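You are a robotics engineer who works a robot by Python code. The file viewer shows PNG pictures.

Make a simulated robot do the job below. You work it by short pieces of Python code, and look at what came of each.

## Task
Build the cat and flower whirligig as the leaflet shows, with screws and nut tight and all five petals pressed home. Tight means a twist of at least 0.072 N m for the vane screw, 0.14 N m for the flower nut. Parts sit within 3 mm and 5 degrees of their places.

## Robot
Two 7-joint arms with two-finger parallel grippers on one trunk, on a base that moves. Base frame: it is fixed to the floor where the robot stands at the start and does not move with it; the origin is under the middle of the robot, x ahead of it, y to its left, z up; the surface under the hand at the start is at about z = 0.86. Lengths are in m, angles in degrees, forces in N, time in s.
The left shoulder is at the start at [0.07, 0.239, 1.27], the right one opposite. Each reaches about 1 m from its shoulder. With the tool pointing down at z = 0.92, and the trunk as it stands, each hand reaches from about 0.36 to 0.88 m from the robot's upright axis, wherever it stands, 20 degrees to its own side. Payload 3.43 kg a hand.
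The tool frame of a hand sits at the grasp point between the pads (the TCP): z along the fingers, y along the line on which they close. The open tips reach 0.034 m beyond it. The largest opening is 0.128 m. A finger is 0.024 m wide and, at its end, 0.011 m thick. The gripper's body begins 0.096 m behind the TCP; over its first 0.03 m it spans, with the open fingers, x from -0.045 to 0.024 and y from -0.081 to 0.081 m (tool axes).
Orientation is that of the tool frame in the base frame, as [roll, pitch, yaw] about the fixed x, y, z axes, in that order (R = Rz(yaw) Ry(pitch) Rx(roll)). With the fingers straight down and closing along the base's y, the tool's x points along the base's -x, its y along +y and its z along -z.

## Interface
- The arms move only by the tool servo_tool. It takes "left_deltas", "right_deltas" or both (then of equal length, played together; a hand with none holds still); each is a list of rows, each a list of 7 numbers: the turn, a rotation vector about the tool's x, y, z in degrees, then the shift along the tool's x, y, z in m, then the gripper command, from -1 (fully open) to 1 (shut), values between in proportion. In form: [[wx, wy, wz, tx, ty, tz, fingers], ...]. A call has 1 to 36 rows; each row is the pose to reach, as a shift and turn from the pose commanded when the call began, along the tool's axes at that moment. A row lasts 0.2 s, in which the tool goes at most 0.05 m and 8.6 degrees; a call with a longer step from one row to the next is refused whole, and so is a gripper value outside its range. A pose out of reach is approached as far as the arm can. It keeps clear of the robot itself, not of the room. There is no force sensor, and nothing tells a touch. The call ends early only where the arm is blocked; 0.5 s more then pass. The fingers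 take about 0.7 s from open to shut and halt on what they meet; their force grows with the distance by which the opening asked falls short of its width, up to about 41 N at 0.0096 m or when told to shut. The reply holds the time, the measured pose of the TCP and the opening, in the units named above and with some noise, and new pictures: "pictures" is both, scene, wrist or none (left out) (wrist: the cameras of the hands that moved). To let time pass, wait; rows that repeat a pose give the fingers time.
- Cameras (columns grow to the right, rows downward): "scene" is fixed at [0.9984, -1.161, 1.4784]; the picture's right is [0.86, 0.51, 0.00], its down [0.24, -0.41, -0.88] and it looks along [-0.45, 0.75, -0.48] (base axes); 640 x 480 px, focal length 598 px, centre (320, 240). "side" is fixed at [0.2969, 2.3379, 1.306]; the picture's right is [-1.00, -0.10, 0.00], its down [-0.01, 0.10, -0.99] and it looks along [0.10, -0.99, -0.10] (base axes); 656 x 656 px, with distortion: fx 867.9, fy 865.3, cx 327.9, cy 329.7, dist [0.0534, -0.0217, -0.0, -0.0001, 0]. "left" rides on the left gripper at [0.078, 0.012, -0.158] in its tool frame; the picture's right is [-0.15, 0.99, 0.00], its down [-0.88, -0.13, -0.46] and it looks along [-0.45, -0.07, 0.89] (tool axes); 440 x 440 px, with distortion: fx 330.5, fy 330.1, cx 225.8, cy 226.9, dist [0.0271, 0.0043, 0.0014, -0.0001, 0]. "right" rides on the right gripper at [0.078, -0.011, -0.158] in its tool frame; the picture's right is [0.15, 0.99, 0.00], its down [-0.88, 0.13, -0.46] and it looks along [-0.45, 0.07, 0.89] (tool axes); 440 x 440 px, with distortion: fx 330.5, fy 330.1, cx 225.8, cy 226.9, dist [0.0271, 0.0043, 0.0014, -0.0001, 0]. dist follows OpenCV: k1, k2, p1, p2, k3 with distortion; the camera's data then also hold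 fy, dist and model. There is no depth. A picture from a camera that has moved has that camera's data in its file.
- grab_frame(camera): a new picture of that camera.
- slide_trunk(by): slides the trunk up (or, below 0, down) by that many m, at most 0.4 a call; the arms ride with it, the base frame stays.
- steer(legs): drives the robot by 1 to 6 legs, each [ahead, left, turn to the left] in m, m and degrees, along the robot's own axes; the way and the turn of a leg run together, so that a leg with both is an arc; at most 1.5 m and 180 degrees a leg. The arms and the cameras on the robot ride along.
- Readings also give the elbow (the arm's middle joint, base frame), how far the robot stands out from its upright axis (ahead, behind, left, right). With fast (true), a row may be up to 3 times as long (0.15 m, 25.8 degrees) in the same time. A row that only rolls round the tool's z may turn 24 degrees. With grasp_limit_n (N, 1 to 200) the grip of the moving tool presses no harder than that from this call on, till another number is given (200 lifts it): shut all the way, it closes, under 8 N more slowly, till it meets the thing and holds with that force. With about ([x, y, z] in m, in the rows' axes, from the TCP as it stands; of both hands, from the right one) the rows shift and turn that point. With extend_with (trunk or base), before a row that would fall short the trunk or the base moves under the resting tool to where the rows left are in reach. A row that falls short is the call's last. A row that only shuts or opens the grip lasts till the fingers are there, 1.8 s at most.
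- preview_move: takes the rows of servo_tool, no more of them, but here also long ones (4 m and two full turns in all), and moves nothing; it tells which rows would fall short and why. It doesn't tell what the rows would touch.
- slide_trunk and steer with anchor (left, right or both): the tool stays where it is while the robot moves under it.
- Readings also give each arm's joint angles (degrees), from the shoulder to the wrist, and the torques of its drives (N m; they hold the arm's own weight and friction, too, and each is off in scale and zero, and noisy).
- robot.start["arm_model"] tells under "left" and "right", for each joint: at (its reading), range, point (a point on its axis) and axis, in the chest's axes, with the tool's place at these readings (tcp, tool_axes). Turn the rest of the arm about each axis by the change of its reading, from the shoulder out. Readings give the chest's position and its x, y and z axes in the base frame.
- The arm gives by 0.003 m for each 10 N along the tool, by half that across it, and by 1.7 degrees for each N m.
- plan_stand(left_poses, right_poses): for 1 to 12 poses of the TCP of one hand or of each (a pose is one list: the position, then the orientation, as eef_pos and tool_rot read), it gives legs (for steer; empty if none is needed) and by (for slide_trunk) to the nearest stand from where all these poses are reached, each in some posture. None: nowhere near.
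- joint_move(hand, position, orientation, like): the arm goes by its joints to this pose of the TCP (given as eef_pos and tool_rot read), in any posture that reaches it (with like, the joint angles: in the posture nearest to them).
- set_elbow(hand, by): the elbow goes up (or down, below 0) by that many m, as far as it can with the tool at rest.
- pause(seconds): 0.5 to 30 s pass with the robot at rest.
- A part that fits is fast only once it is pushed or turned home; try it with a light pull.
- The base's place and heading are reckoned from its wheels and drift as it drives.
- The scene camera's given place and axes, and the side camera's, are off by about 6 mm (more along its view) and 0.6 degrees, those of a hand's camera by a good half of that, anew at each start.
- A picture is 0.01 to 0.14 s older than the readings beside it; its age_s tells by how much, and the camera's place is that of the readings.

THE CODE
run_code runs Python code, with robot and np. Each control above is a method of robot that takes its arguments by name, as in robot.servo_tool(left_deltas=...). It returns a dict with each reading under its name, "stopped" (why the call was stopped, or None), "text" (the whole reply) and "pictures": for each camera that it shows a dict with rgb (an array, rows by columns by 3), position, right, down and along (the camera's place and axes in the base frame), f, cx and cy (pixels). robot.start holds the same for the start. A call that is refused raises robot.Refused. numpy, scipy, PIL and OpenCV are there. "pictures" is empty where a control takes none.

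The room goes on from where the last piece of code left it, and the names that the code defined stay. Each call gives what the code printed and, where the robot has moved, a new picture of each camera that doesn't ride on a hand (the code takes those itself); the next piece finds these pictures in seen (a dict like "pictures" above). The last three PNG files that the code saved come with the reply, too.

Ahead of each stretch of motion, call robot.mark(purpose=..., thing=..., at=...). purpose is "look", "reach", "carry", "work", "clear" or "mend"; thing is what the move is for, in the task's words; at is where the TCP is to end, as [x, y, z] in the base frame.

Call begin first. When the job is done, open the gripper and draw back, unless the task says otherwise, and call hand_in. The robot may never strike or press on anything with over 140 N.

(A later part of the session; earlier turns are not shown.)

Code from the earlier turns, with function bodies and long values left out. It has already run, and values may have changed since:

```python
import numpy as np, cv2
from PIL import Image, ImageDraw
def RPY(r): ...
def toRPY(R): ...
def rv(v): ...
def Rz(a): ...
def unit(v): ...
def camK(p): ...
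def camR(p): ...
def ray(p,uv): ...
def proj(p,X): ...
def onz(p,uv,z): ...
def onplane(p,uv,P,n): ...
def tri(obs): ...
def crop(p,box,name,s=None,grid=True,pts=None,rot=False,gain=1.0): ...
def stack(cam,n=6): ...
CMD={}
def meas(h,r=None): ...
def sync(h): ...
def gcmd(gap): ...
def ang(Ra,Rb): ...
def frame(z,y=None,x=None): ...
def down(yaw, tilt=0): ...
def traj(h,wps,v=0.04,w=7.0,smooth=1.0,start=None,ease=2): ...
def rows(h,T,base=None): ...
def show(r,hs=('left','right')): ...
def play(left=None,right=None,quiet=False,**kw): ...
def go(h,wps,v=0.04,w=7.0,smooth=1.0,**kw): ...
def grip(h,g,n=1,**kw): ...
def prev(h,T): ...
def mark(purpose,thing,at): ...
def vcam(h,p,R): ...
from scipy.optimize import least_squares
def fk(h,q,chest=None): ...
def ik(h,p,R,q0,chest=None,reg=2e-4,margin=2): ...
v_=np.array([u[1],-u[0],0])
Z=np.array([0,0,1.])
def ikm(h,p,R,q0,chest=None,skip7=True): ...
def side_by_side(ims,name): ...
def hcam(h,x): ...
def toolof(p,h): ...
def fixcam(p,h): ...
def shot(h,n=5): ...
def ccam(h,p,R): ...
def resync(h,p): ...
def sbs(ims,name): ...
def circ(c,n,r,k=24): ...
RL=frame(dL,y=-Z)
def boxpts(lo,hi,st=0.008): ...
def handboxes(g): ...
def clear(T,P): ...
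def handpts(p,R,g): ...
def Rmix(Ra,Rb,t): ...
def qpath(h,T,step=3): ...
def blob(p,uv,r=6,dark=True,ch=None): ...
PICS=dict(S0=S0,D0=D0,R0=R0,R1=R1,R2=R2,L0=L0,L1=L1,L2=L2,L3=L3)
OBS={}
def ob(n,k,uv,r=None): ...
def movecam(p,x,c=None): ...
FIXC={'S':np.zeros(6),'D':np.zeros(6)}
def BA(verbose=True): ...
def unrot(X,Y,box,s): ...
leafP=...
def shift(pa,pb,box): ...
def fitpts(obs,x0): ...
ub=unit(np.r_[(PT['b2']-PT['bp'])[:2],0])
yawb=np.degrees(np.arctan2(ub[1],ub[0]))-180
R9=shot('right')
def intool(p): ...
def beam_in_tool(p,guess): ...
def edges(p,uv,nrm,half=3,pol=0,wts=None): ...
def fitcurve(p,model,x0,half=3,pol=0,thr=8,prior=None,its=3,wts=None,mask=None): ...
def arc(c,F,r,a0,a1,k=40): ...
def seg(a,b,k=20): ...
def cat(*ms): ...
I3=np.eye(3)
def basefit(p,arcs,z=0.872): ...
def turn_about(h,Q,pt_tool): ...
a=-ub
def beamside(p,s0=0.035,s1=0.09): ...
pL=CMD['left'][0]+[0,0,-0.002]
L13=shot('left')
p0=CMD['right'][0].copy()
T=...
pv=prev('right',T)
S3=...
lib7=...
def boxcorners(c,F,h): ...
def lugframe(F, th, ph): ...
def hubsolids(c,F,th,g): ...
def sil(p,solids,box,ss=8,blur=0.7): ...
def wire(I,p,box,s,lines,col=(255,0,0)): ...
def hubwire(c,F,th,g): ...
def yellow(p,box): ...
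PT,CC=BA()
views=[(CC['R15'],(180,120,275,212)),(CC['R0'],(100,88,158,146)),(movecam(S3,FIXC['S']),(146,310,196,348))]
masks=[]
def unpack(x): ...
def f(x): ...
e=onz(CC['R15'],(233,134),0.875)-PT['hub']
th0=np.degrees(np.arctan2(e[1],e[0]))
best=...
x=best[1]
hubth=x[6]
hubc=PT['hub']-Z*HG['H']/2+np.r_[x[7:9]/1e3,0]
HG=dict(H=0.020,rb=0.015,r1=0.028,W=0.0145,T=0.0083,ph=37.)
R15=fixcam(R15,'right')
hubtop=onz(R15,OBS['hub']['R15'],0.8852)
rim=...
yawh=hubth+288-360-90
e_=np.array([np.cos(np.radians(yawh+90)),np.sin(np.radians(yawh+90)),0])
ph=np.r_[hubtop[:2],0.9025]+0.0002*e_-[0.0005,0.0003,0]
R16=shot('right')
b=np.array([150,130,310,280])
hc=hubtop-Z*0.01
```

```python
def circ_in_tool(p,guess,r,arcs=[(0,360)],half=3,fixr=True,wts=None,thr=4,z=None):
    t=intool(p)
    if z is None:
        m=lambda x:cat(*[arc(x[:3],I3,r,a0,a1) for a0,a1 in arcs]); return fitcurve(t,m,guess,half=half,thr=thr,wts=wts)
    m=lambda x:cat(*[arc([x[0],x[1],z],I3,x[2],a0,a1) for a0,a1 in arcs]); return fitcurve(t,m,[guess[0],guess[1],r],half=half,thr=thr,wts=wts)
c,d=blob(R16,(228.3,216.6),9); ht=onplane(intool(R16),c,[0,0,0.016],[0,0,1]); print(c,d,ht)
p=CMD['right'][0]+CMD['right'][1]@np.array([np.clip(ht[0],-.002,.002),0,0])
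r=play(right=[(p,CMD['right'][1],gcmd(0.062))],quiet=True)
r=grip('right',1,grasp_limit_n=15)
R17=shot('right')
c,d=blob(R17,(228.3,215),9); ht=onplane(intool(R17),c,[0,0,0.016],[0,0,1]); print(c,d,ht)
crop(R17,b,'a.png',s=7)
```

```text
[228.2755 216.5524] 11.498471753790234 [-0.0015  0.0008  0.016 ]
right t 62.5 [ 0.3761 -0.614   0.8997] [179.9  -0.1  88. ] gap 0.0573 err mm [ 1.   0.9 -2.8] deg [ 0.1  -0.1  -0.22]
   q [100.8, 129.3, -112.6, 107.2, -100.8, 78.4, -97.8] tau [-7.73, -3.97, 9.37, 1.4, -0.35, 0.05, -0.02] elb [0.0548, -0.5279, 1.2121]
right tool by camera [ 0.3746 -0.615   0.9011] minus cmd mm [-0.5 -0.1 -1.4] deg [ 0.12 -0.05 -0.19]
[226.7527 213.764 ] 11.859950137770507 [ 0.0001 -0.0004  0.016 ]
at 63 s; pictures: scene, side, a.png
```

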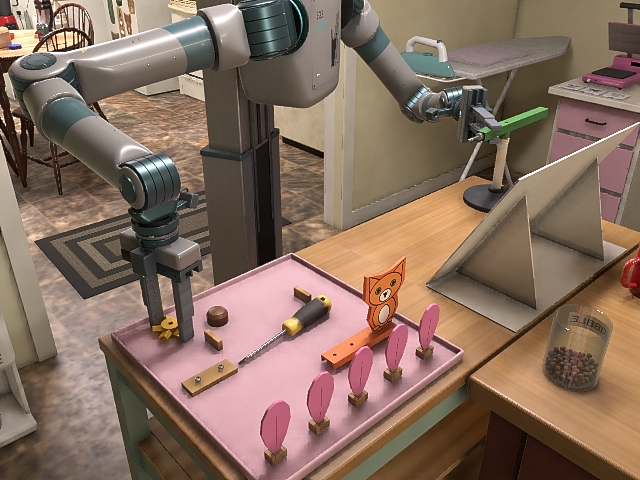

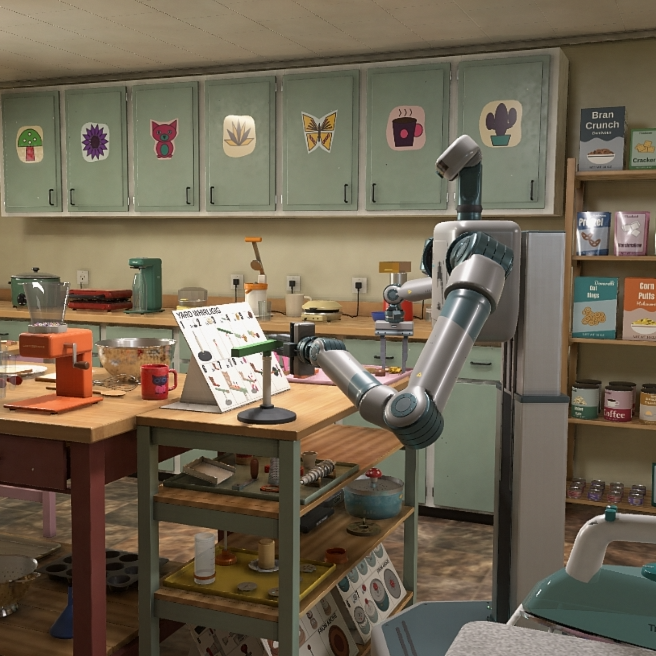

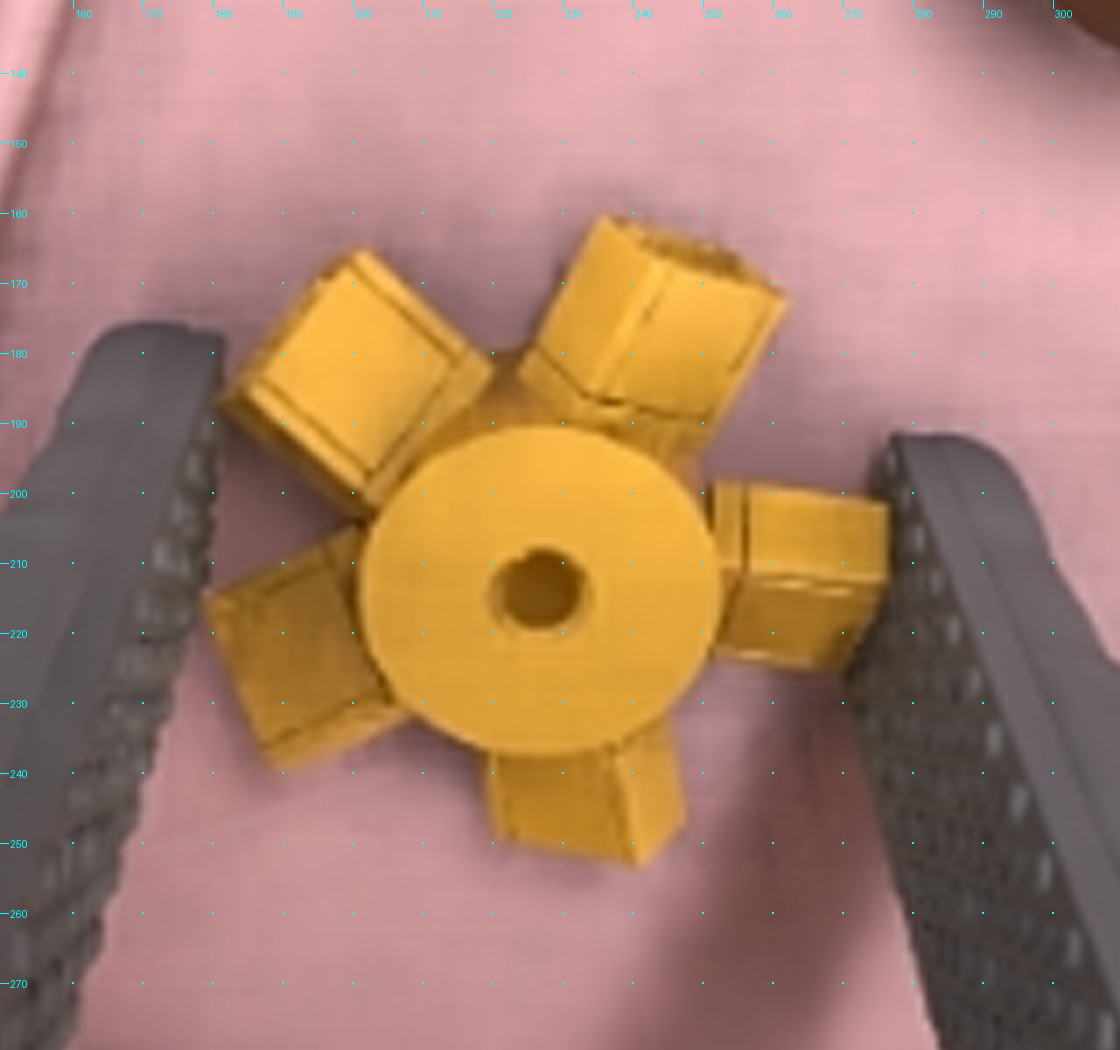

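```python
PIV=np.array([0.676,0.184,1.0485])
Rh=frame(ub,x=Z)@Rz(-18)
pre=PIV+a*0.201-[0.001,0.0,0.001]
p0,R0_=CMD['right']
T=traj('right',[(p0+[0,0,0.07],None,None,0.6),(np.array([0.47,-0.42,1.06]),Rmix(R0_,Rh,0.45),None),(pre+a*0.10+[0,0,0.005],Rh,None),(pre,Rh,None,0.7)],v=0.04,w=7,smooth=1.3)
trayP=np.vstack([boxpts([.655,-.47,.87],[.69,-.38,1.005]),boxpts([.66,-.76,.87],[.78,-.42,.975],0.015)])
print(len(T),clear(T,leafP),clear(T,trayP),clear(T,handpts(*CMD['left'],gcmd(0.02))))
qpath('right',T,4)
pv=prev('right',T)
if 'every row' in pv['text']:
    mark('carry','hub',pre)
    r=play(right=T); R18=shot('right'); L15=shot('left')
    crop(R18,(130,60,330,290),'a.png',s=5)
    crop(L15,(140,0,290,150),'b.png',s=7)
```

```text
25 (np.float64(0.1149), 24, 'body') (np.float64(0.07), 19, 'body2') (np.float64(0.0886), 24, 'f1')
[ 0.376 -0.613  0.949] [  99.  129. -105.  109.  -97.   84.  -98.] 0.0 [ 0.05 -0.53  1.22]
[ 0.424 -0.515  1.017] [103. 127. -98. 112. -76.  90. -93.] 0.0 [ 0.07 -0.53  1.21]
[ 0.486 -0.377  1.058] [ 111.  124. -106.  118.  -56.   79.  -87.] 0.0 [ 0.1  -0.54  1.18]
[ 0.543 -0.23   1.055] [ 128.  121. -134.  126.  -47.   56.  -89.] 0.0 [ 0.15 -0.54  1.13]
[ 0.595 -0.09   1.052] [  42.   86.  -81.  127.   30.   31. -170.] 0.1 [ 0.35 -0.55  1.23]
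[ 0.618 -0.011  1.048] [  34.   73.  -67.  128.   30.   17. -170.] 0.0 [ 0.39 -0.52  1.15]
[ 0.619 -0.009  1.048] [  34.   73.  -67.  128.   30.   17. -170.] 0.0 [ 0.39 -0.52  1.15]
every row is in reach
right t 72.3 [ 0.6199 -0.0073  1.0499] [ 90.1 -71.8 163.5] gap 0.0573 err mm [1.2 1.7 2.4] deg [-0.09 -0.18 -0.14]
   q [29.5, 72.5, -61.4, 128.8, 24.9, 15.2, -165.8] tau [10.12, 15.68, 8.51, 5.0, -0.1, 1.04, 0.08] elb [0.3918, -0.5188, 1.1409]
right tool by camera [ 0.6198 -0.008   1.048 ] minus cmd mm [1.1 1.  0.5] deg [-0.08 -0.16 -0.07]
left tool by camera [0.6526 0.1398 1.0486] minus cmd mm [-0.4  0.3  1.8] deg [-0.05  0.11 -0.1 ]
at 72 s; pictures: scene, side, a.png, b.png
```

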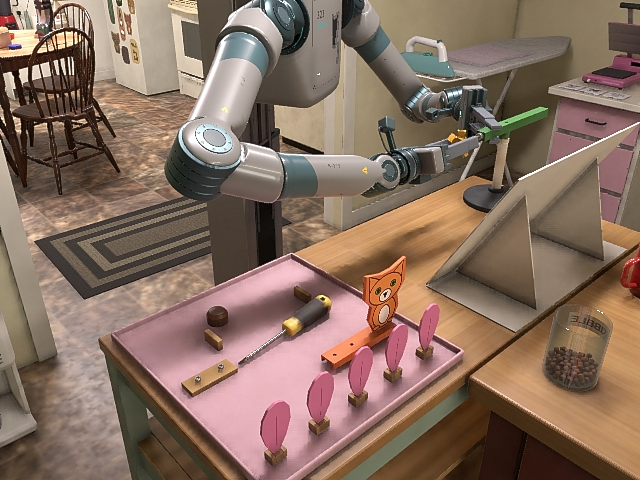

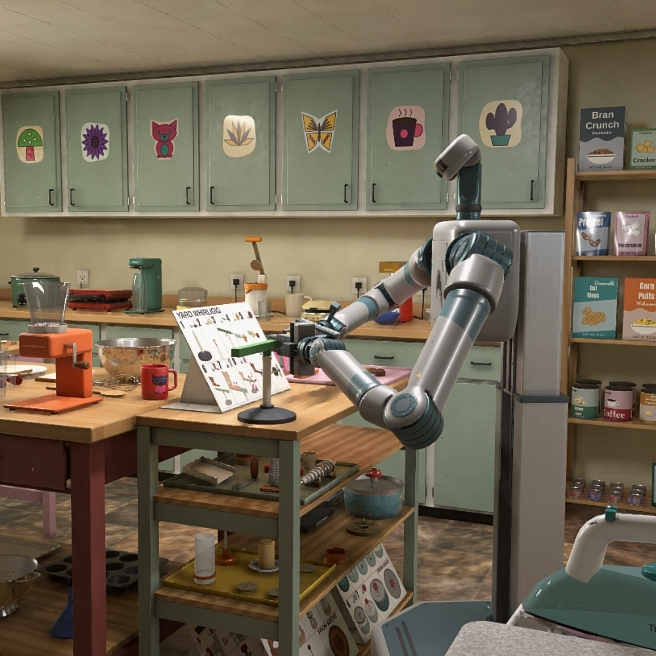

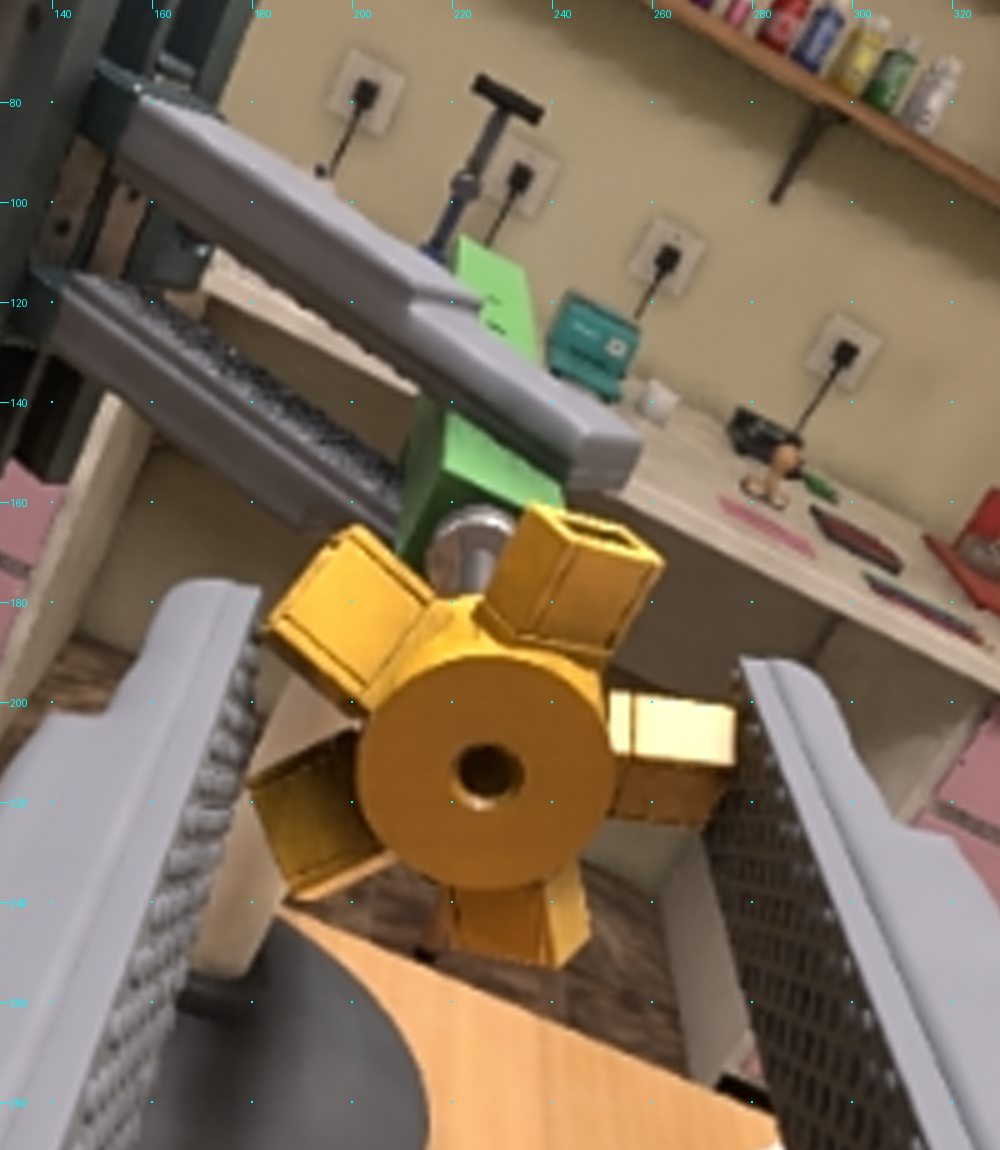

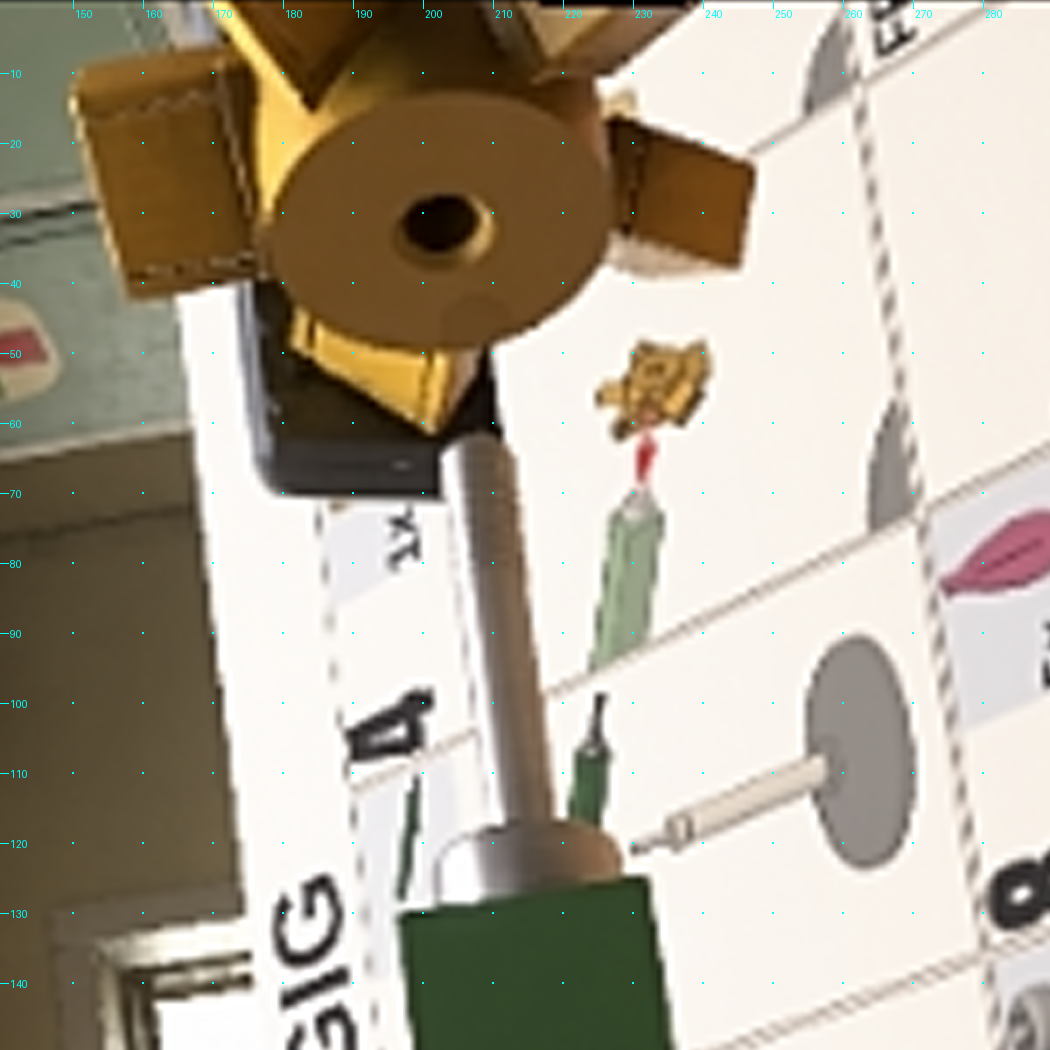

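```python
def axF(a_):
    return frame(a_,x=Z)   # x up, z along the axle (to the nose)
def beamwire(P,a_,nose=0.0985,tail=-0.168):
    F=axF(a_); B=boxcorners(P+a_*(nose+tail)/2,F,[0.00975,0.0112,(nose-tail)/2])
    ls=[B[[1,3,7,5,1]],B[[0,2,6,4,0]]]+[B[[i,i+1]] for i in (0,2,4,6)]
    for s,r in ((0.1045,0.0075),(0.145,0.003)): ls.append(circ(P+a_*s,a_,r,24)[list(range(24))+[0]])
    return ls
bR=np.array([195,95,265,195]); bL=np.array([170,10,250,150])
hb=R18['tp']+R18['tR']@np.array([0,-0.0004,0.036])
sbs([wire(crop(R18,bR,None,s=11),R18,bR,11,beamwire(PIV,a)),wire(crop(L15,bL,None,s=8),L15,bL,8,beamwire(PIV,a)+[circ(hb,a,0.015,40)])],'a.png')
```

```text
at 72 s; pictures: a.png
```

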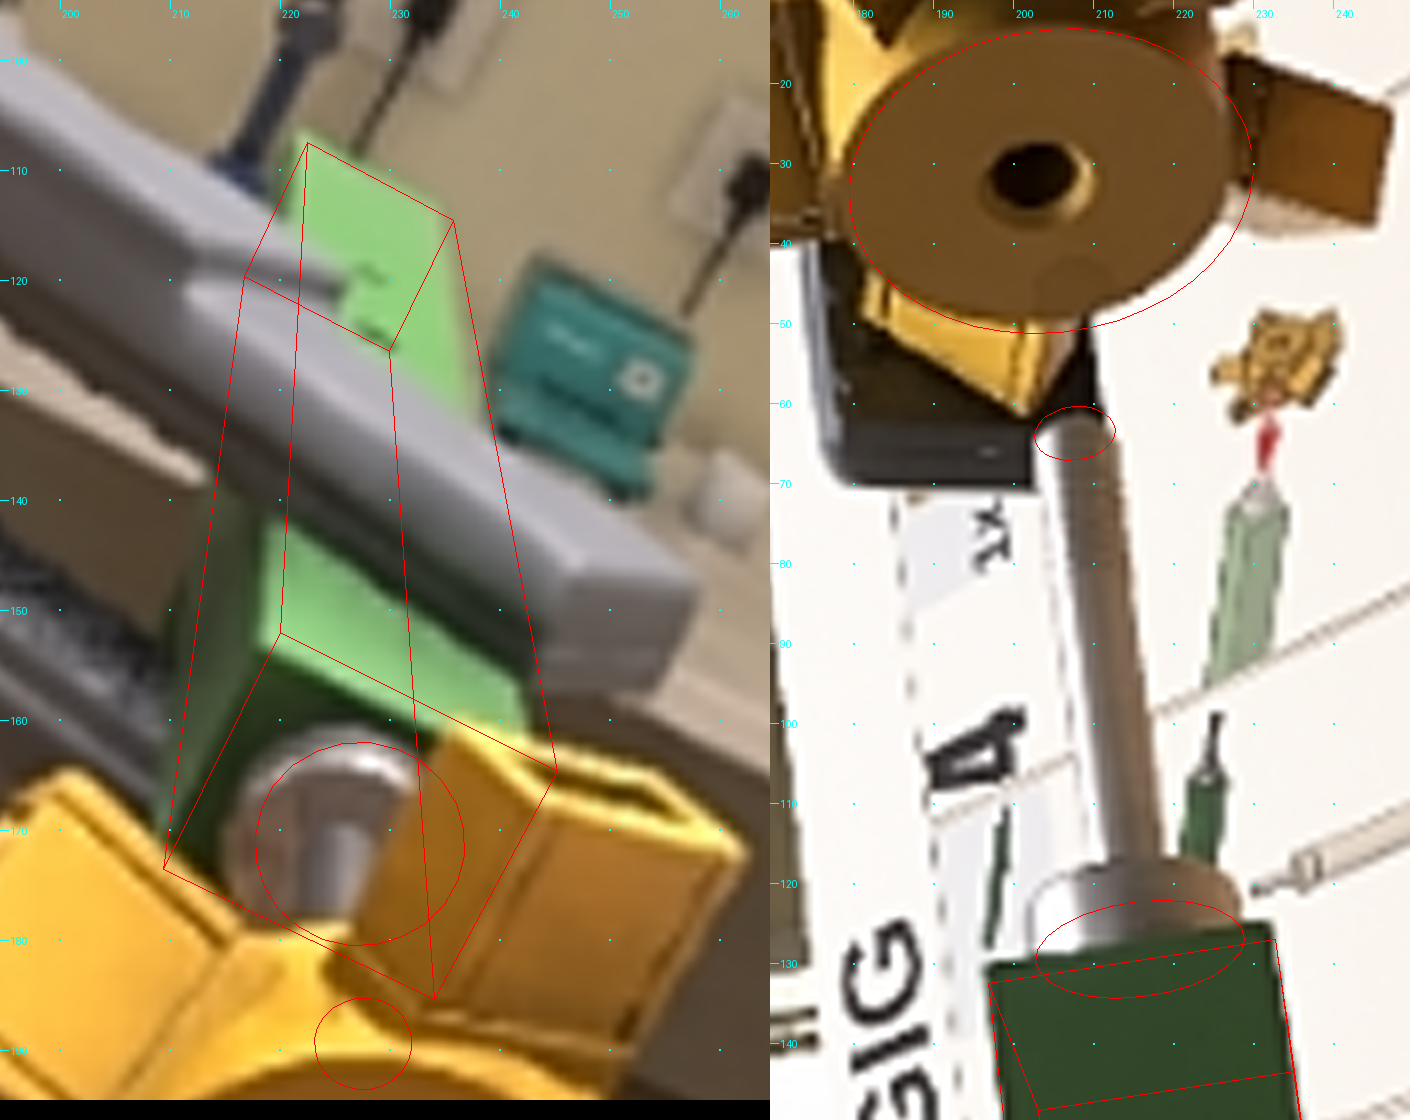

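```python
def beampose(x):
    a_=rv(Z*x[3])@rv(v_*x[4])@a; return PIV+x[:3]/1e3,a_,axF(a_)
print(axF(a))
# y of axF points to: 
def f(x):
    P,a_,F=beampose(x); nose=x[5]/1e3; sgn=np.sign(F[:,1]@(-v_)); near=F[:,1]*sgn*0.0112; up=F[:,0]*0.00975
    hb_=hb+x[6:9]/1e3; Lc=dict(L15); Lc['position']=L15['position']+x[9:12]/1e3
    r=[proj(R18,P+a_*nose+near+up)[0]-(218.0,152.8),proj(R18,P-a_*x[12]/1e3+near+up)[0]-(221.8,106.3),proj(R18,P-a_*x[12]/1e3-near+up)[0]-(234.8,113.4),
       proj(R18,P+a_*(nose+x[13]/1e3))[0]-(225,172.7),
       proj(Lc,P+a_*nose+near+up)[0]-(196.5,130),proj(Lc,P+a_*nose+near-up)[0]-(232.3,125),proj(Lc,P+a_*(nose+x[13]/1e3))[0]-(215.1,123.2),
       proj(Lc,P+a_*x[14]/1e3)[0]-(207.7,64.0),proj(Lc,hb_)[0]-(202.9,31.7),proj(R18,hb_-R18['tR'][:,2]*0.020)[0]-(226.7,213.7)]
    return np.r_[np.concatenate(r)/0.3,x[:2]/1.5,x[4]/0.5,(x[5]-98.5)/.5,x[9:12]/1.0,(x[12]-168)/1,(x[13]-7)/1.5,(x[6:9]@a)/1.]
s=least_squares(f,np.r_[0,0,0,0,0,98.5,0,0,0,0,0,0,168,7,145.]); x=s.x; print(x,np.round(s.fun[:20]*.3,1))
P,a_,F=beampose(x); tip=P+a_*x[14]/1e3; hb_=hb+x[6:9]/1e3; d=tip-hb_
print('offset along,v,z',d@a_*1e3,d@v_*1e3,d[2]*1e3,'axis angle',np.degrees(np.cross(R18['tR'][:,2],-a_)))
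```

```text
[[ 0.   -0.96 -0.28]
 [ 0.    0.28 -0.96]
 [ 1.    0.   -0.  ]]
[ -1.3867   0.5231  -0.3261   0.1318   0.3951  98.5399  -0.2675  -0.3377   0.1252   0.4875   0.4966  -1.002  168.2117   7.9089 143.3228] [ 0.1 -0.3 -0.2  0.1  0.1  0.1  0.2 -0.1 -0.3  0.2  0.2 -0.2 -0.  -0.   0.4 -0.  -0.2  0.1 -0.2  0.2]
offset along,v,z -21.241933095670763 -0.6207283150983278 -0.8276288915747276 axis angle [ 0.4106 -0.1202  0.2048]
at 72 s; pictures: none, as the robot has not moved
```

```python
p,R=turn_about('right',rv([0.35,-0.1,0.15]),[0,0,.036])
AX=a_.copy()
p=p+d+AX*0.0025
mark('carry','hub',p)
r=go('right',[(p,R,None)],v=0.008,smooth=0.5)
R19=shot('right'); L16=shot('left')
bL=np.array([170,30,250,110])
sbs([crop(R19,bR+[0,10,0,10],None,s=10),crop(L16,bL,None,s=12)],'a.png')
```

```text
right t 73.7 [0.6256 0.0098 1.0474] [ 89.1 -71.7 164.5] gap 0.0573 err mm [2.  0.7 1. ] deg [-0.16 -0.26 -0.24]
   q [27.3, 68.9, -57.4, 128.6, 16.7, 12.0, -158.3] tau [11.31, 13.93, 8.33, 6.15, -0.12, 0.77, 0.11] elb [0.3954, -0.5071, 1.1156]
right tool by camera [0.6251 0.0094 1.0462] minus cmd mm [ 1.5  0.2 -0.2] deg [-0.25 -0.36 -0.2 ]
left tool by camera [0.6526 0.1397 1.0486] minus cmd mm [-0.4  0.3  1.8] deg [-0.05  0.11 -0.1 ]
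at 74 s; pictures: scene, side, a.png
```

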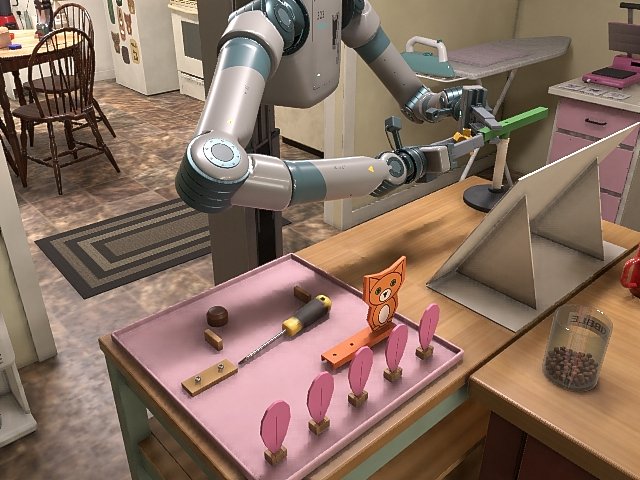

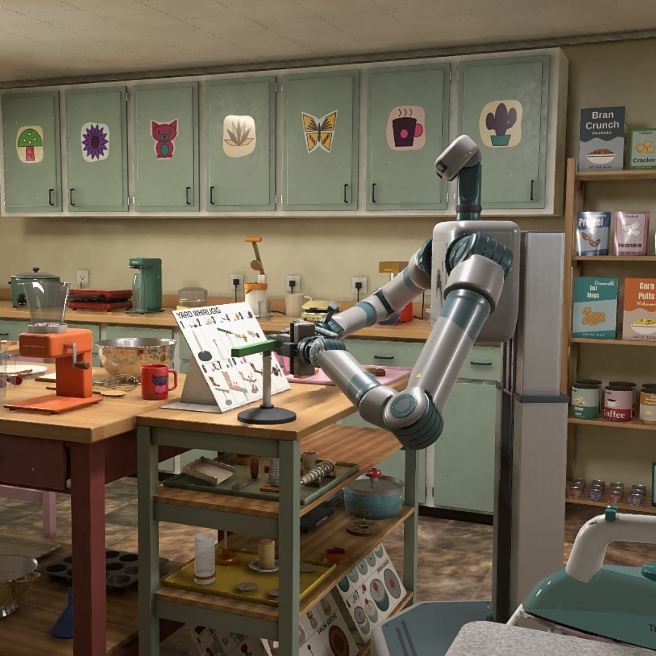

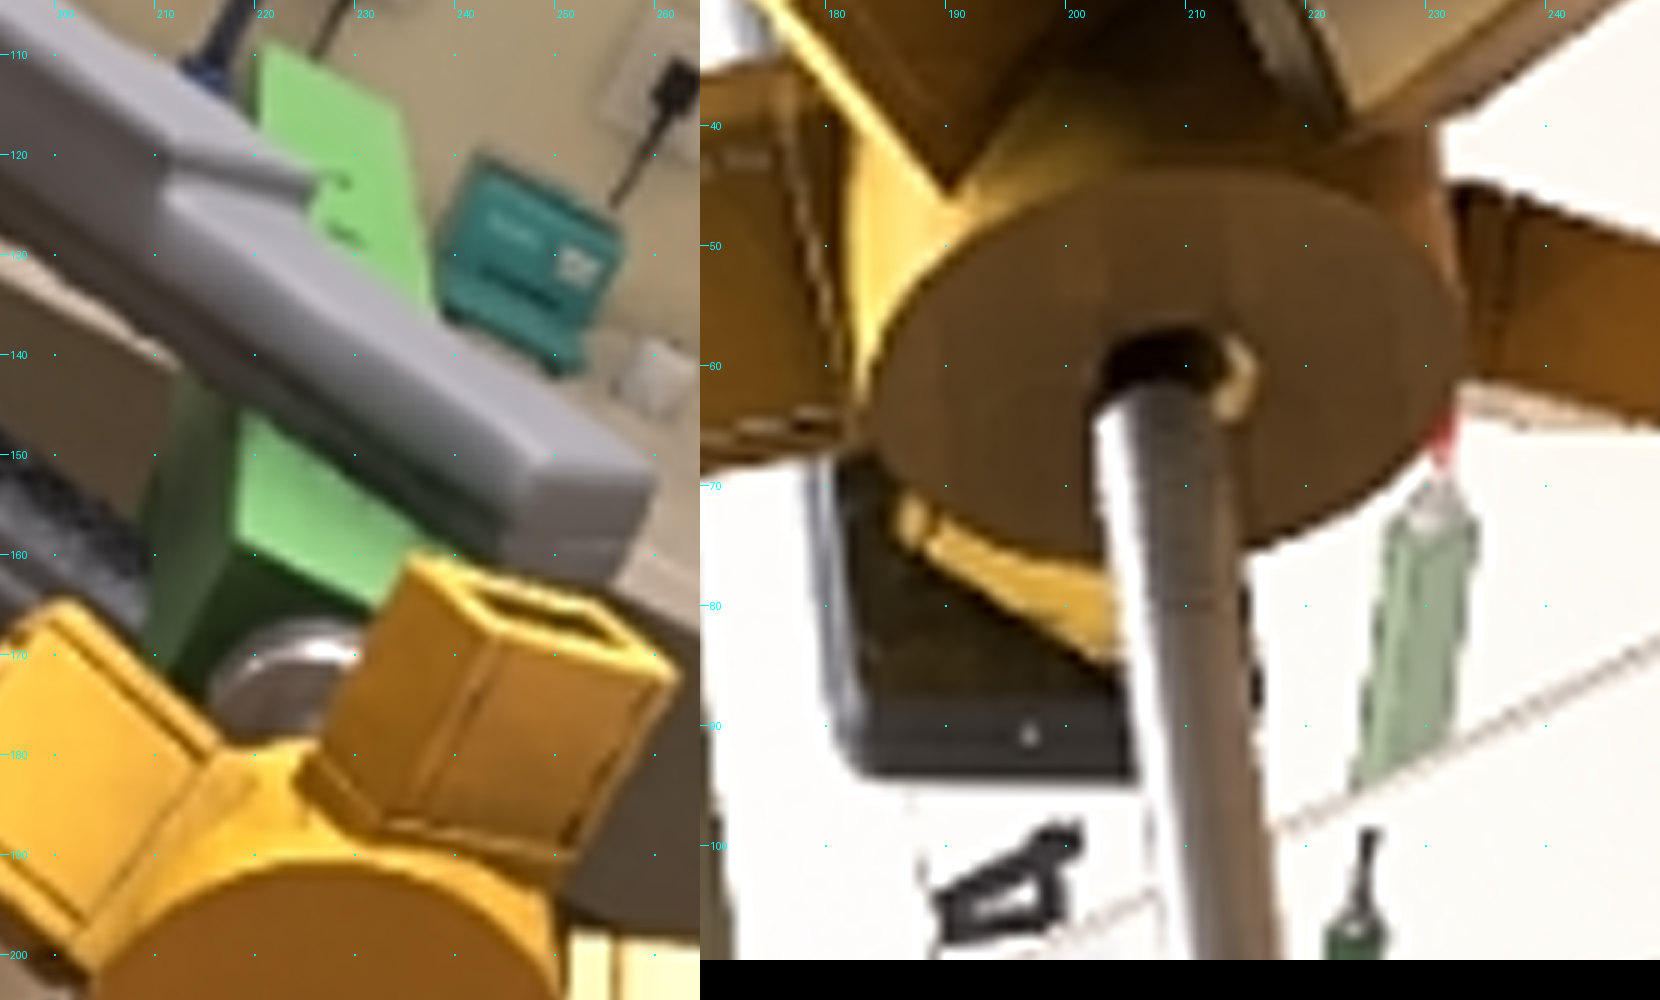

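```python
near=-v_*0.0112; up=Z*0.00975
cn=onplane(R19,(218.2,158.8),P+AX*0.0985+up,Z); tipR=cn-near-up+AX*(0.1433-0.0985)
hbR=onplane(R19,(226.7,213.7),R19['tp']+R19['tR'][:,2]*0.016,R19['tR'][:,2])+R19['tR'][:,2]*0.02
cn2=onplane(R19,(218.2,158.8),P+AX*0.0985,AX); tipR2=cn2-near-up+AX*(0.1433-0.0985)
print([(t-hbR)@v_*1e3 for t in (tipR,tipR2)],[(t-hbR)[2]*1e3 for t in (tipR,tipR2)],[(t-hbR)@AX*1e3 for t in (tipR,tipR2)])
dv=np.clip((tipR2-hbR)@v_,-.0008,.0008)
p=CMD['right'][0]+Z*0.0007+v_*dv
mark('carry','hub',p-AX*0.038)
r=go('right',[(p-AX*0.001,None,None,0.4),(p-AX*0.010,None,None,0.6)],v=0.005,smooth=0.4)
L17=shot('left'); R20=shot('right')
sbs([crop(R20,(170,140,290,260),None,s=7),crop(L17,(170,30,260,140),None,s=8)],'a.png')
```

```text
[np.float64(-0.7534150668738331), np.float64(-0.22261498087214115)] [np.float64(0.8556673787580849), np.float64(-0.5119591102407117)] [np.float64(2.955297839102283), np.float64(-2.5525112368295266)]
right t 75.1 [0.6264 0.0201 1.0472] [ 89.1 -71.7 164.5] gap 0.0573 err mm [0.2 1.3 0. ] deg [-0.16 -0.26 -0.24]
   q [26.0, 66.7, -54.9, 128.6, 8.1, 10.0, -150.0] tau [11.2, 13.84, 8.47, 5.66, -0.18, 0.68, 0.1] elb [0.3986, -0.5038, 1.1038]
left tool by camera [0.6525 0.1397 1.0485] minus cmd mm [-0.5  0.3  1.8] deg [-0.05  0.12 -0.14]
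right tool by camera [0.6267 0.02   1.0468] minus cmd mm [ 0.6  1.2 -0.4] deg [-0.12 -0.24 -0.23]
at 75 s; pictures: scene, side, a.png
```

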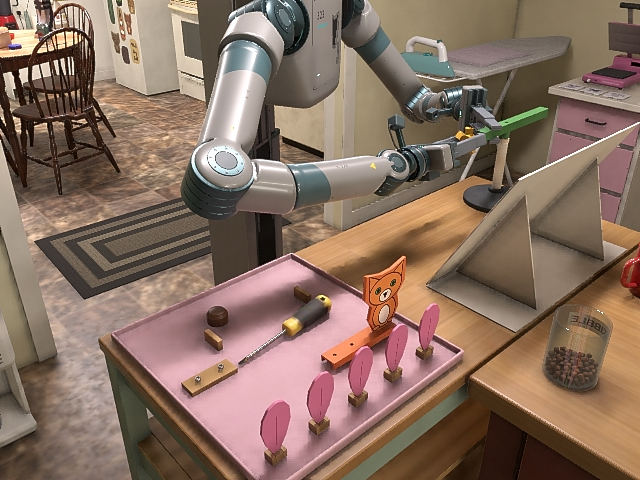

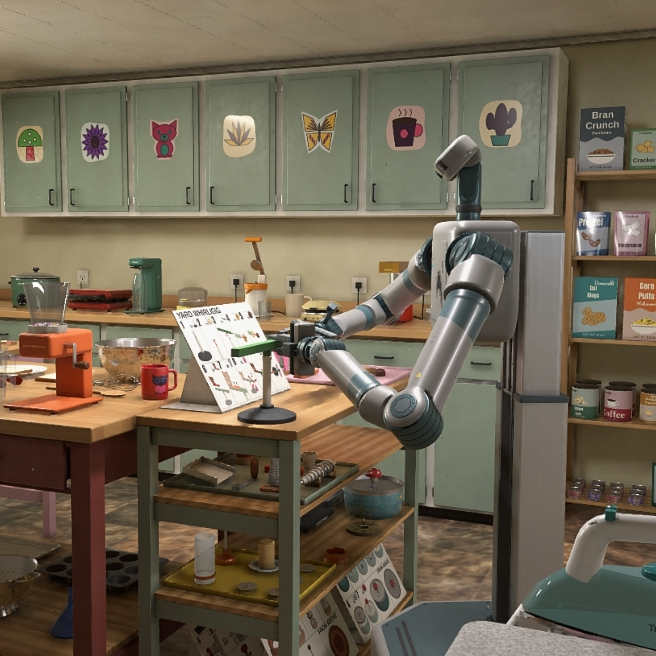

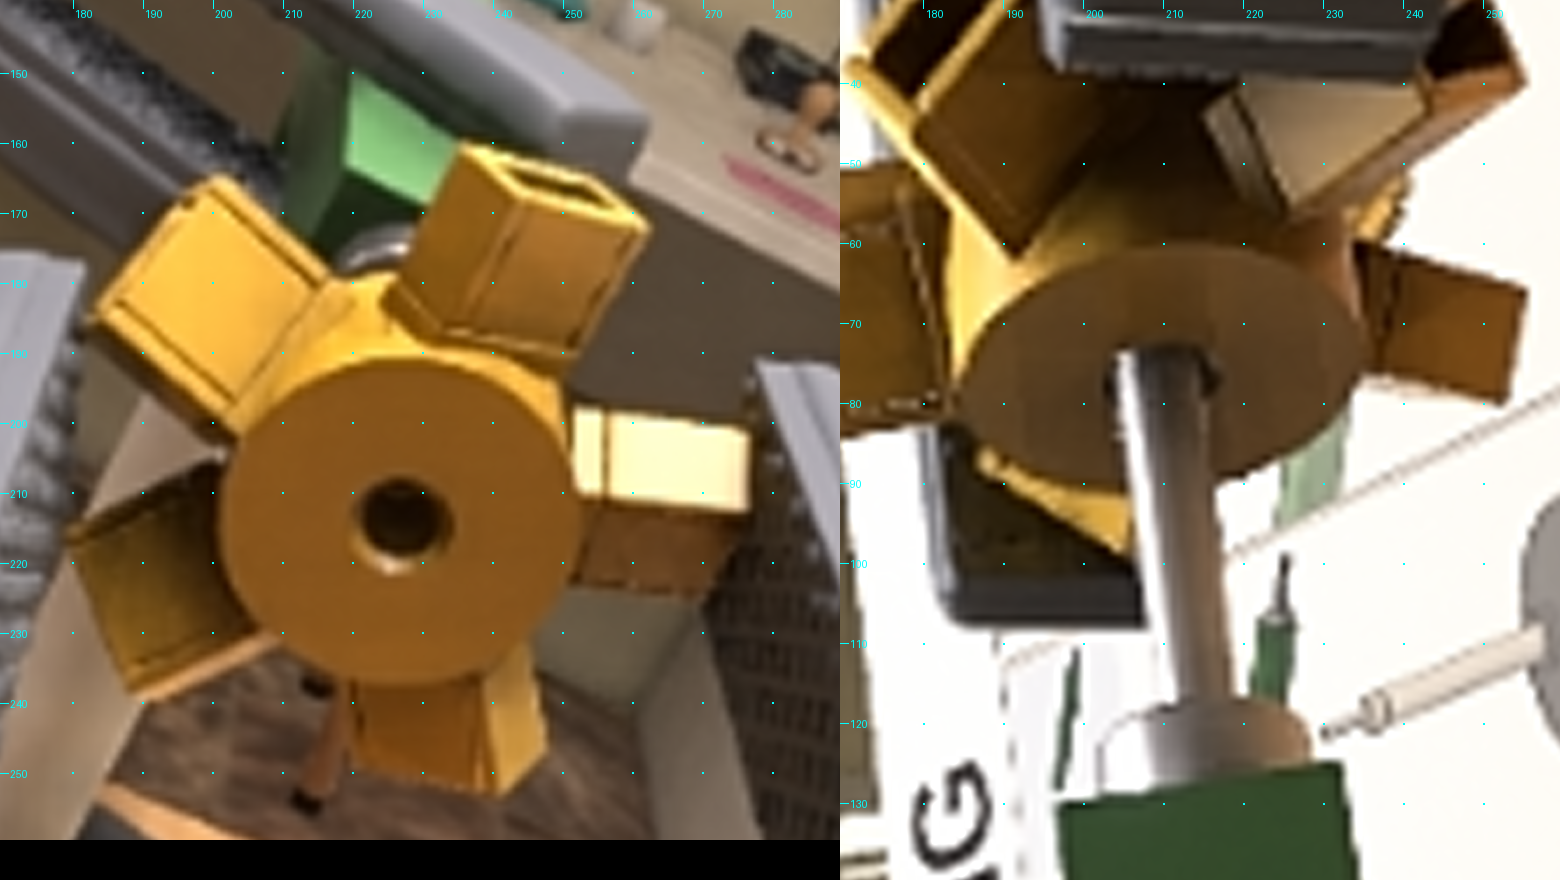

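```python
def along(p,uv): return (onplane(p,uv,P,v_)-P)@AX
rest=along(L17,(209.5,76.3))-along(L17,(215.1,123.0)); print(rest,along(L17,(215.1,123.0)),along(L17,(207.7,64)))
p=CMD['right'][0]-AX*(rest-0.0002)
mark('carry','hub',p)
r=go('right',[(p,None,None)],v=0.005,smooth=0.4)
L18=shot('left'); R21=shot('right')
sbs([crop(R21,(170,140,290,260),None,s=7),crop(L18,(155,50,275,160),None,s=7)],'a.png')
```

```text
0.0286622463594447 0.10689660976172993 0.14330998151284588
right t 76.8 [0.6359 0.0467 1.0474] [ 89.  -71.7 164.6] gap 0.0573 err mm [1.8 0.5 0. ] deg [-0.13 -0.27 -0.24]
   q [30.4, 63.0, -58.4, 128.0, 6.4, 6.5, -148.3] tau [13.35, 11.7, 7.65, 5.22, -0.26, 0.55, 0.2] elb [0.4196, -0.4814, 1.0874]
left tool by camera [0.6527 0.1397 1.0485] minus cmd mm [-0.3  0.2  1.8] deg [-0.09  0.15 -0.02]
right tool by camera [0.6358 0.0457 1.0478] minus cmd mm [ 1.7 -0.4  0.4] deg [-0.12 -0.39 -0.25]
at 77 s; pictures: scene, side, a.png
```

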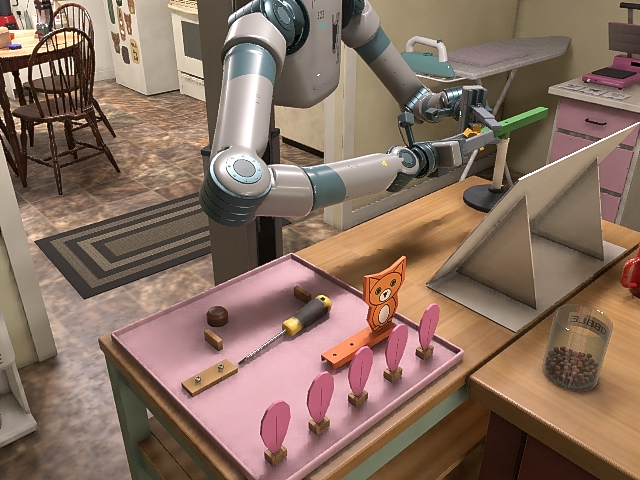

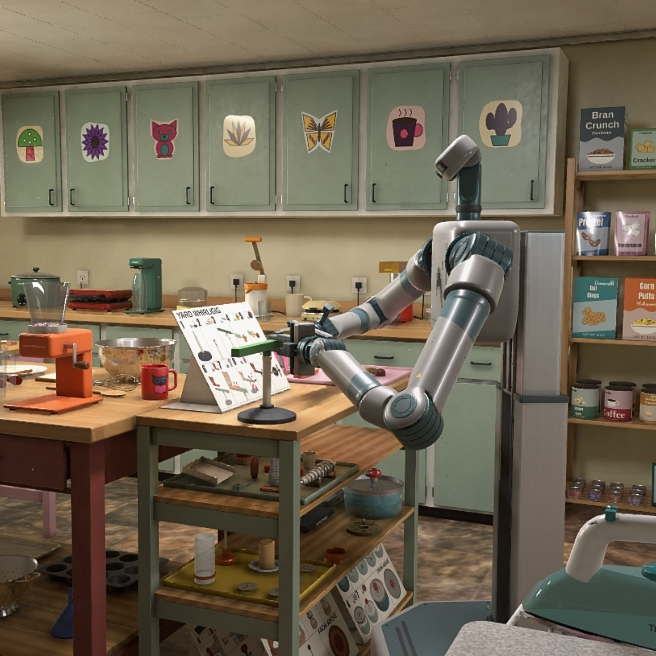

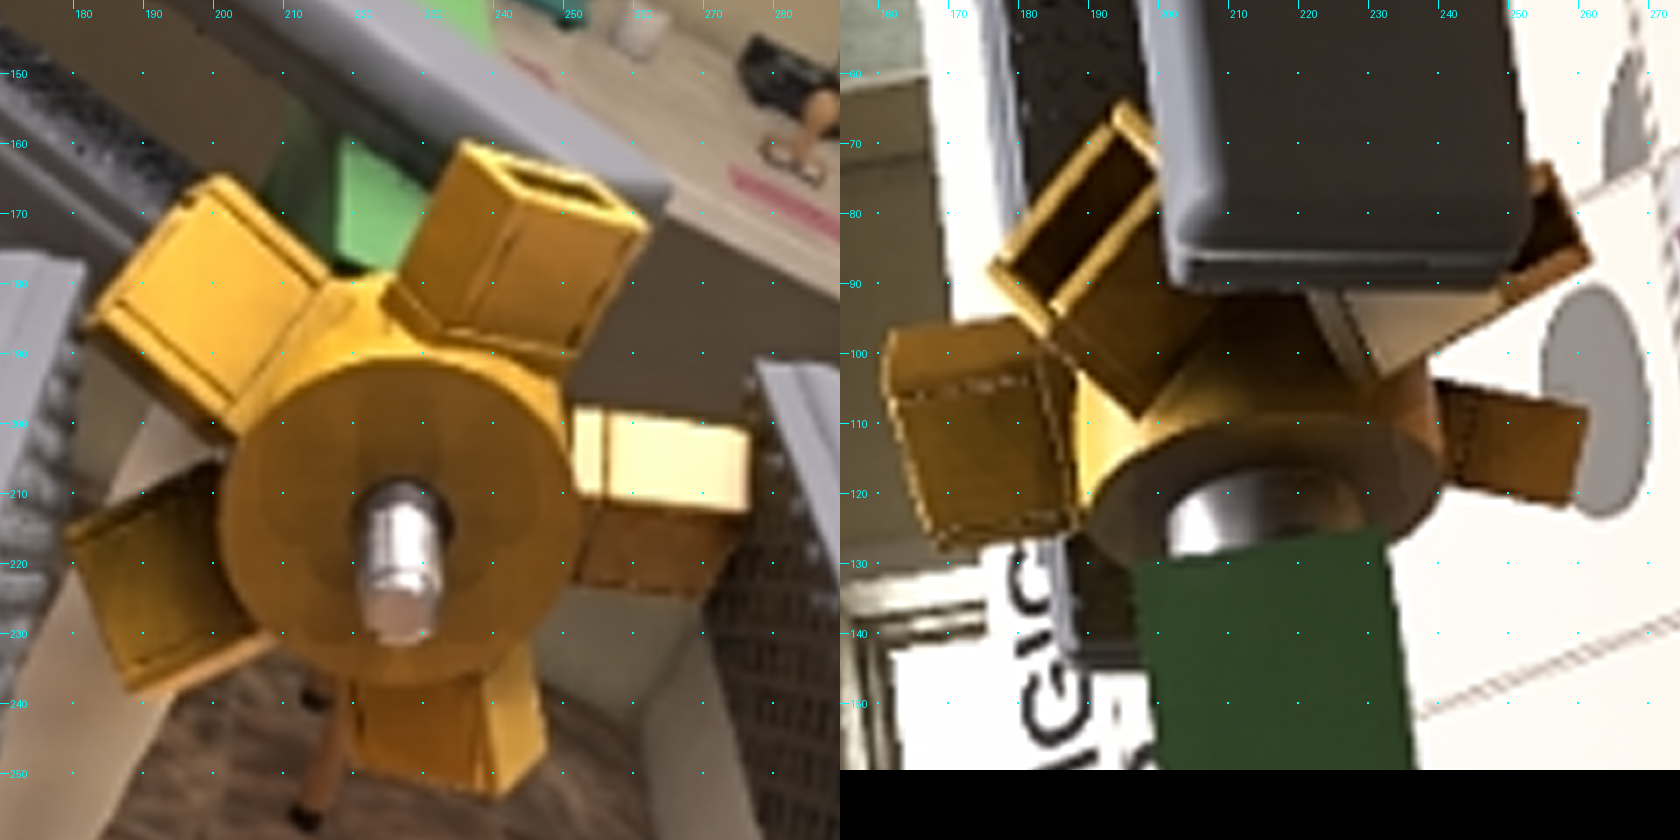

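```python
HUBCMD=(CMD['right'][0].copy(),CMD['right'][1].copy())
R15=fixcam(R15,'right');R9=fixcam(R9,'right')
m=lambda x:arc([x[0],x[1],0.878],I3,x[2],0,360,60)
n0=onz(R15,(273,75),0.878)
xn,e,res=fitcurve(R15,m,[n0[0],n0[1],0.019],half=4); print(xn,res)
p0,R0_=CMD['right']
mark('clear','hub',p0+AX*0.07)
grip('right',gcmd(0.072),quiet=True)
pn=np.r_[xn[:2],0.975]; Rn=down(yawb)
T=traj('right',[(p0+AX*0.08,None,None,0.7),(p0+AX*0.17+[0,0,0.01],None,None),(np.array([0.49,-0.40,1.06]),Rmix(R0_,Rn,0.6),gcmd(0.055)),(pn,Rn,gcmd(0.052),0.8)],v=0.042,w=7.5,smooth=1.2)
print(len(T),clear(T,leafP),clear(T,trayP))
pv=prev('right',T)
if 'every row' in pv['text']:
    mark('reach','flower nut',pn)
    r=play(right=T); R22=shot('right'); L19=shot('left')
    sbs([crop(R22,(160,110,300,240),None,s=6,pts=proj(R22,circ(np.r_[xn[:2],0.878],Z,xn[2]))),crop(L19,(145,40,285,160),None,s=7)],'a.png')
```

```text
[ 0.4179 -0.5488  0.0182] 0.27161937096551103
22 (np.float64(0.1146), 0, 'body') (np.float64(0.0687), 5, 'body2')
every row is in reach
right t 83.0 [ 0.4189 -0.5495  0.9731] [180.   -0.2  73.7] gap 0.0521 err mm [ 1.  -0.7 -1.9] deg [ 0.19 -0.06 -0.04]
   q [-15.1, 133.8, -69.1, 118.9, -0.4, 13.1, -139.2] tau [5.14, 22.32, 0.43, -1.53, -0.14, 0.0, 0.14] elb [0.3691, -0.4507, 1.5281]
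right tool by camera [ 0.418  -0.5475  0.9739] minus cmd mm [ 0.1  1.3 -1.1] deg [ 0.15 -0.01  0.04]
left tool by camera [0.6526 0.1396 1.0485] minus cmd mm [-0.3  0.1  1.7] deg [-0.05  0.14 -0.04]
at 87 s; pictures: scene, side, a.png
```

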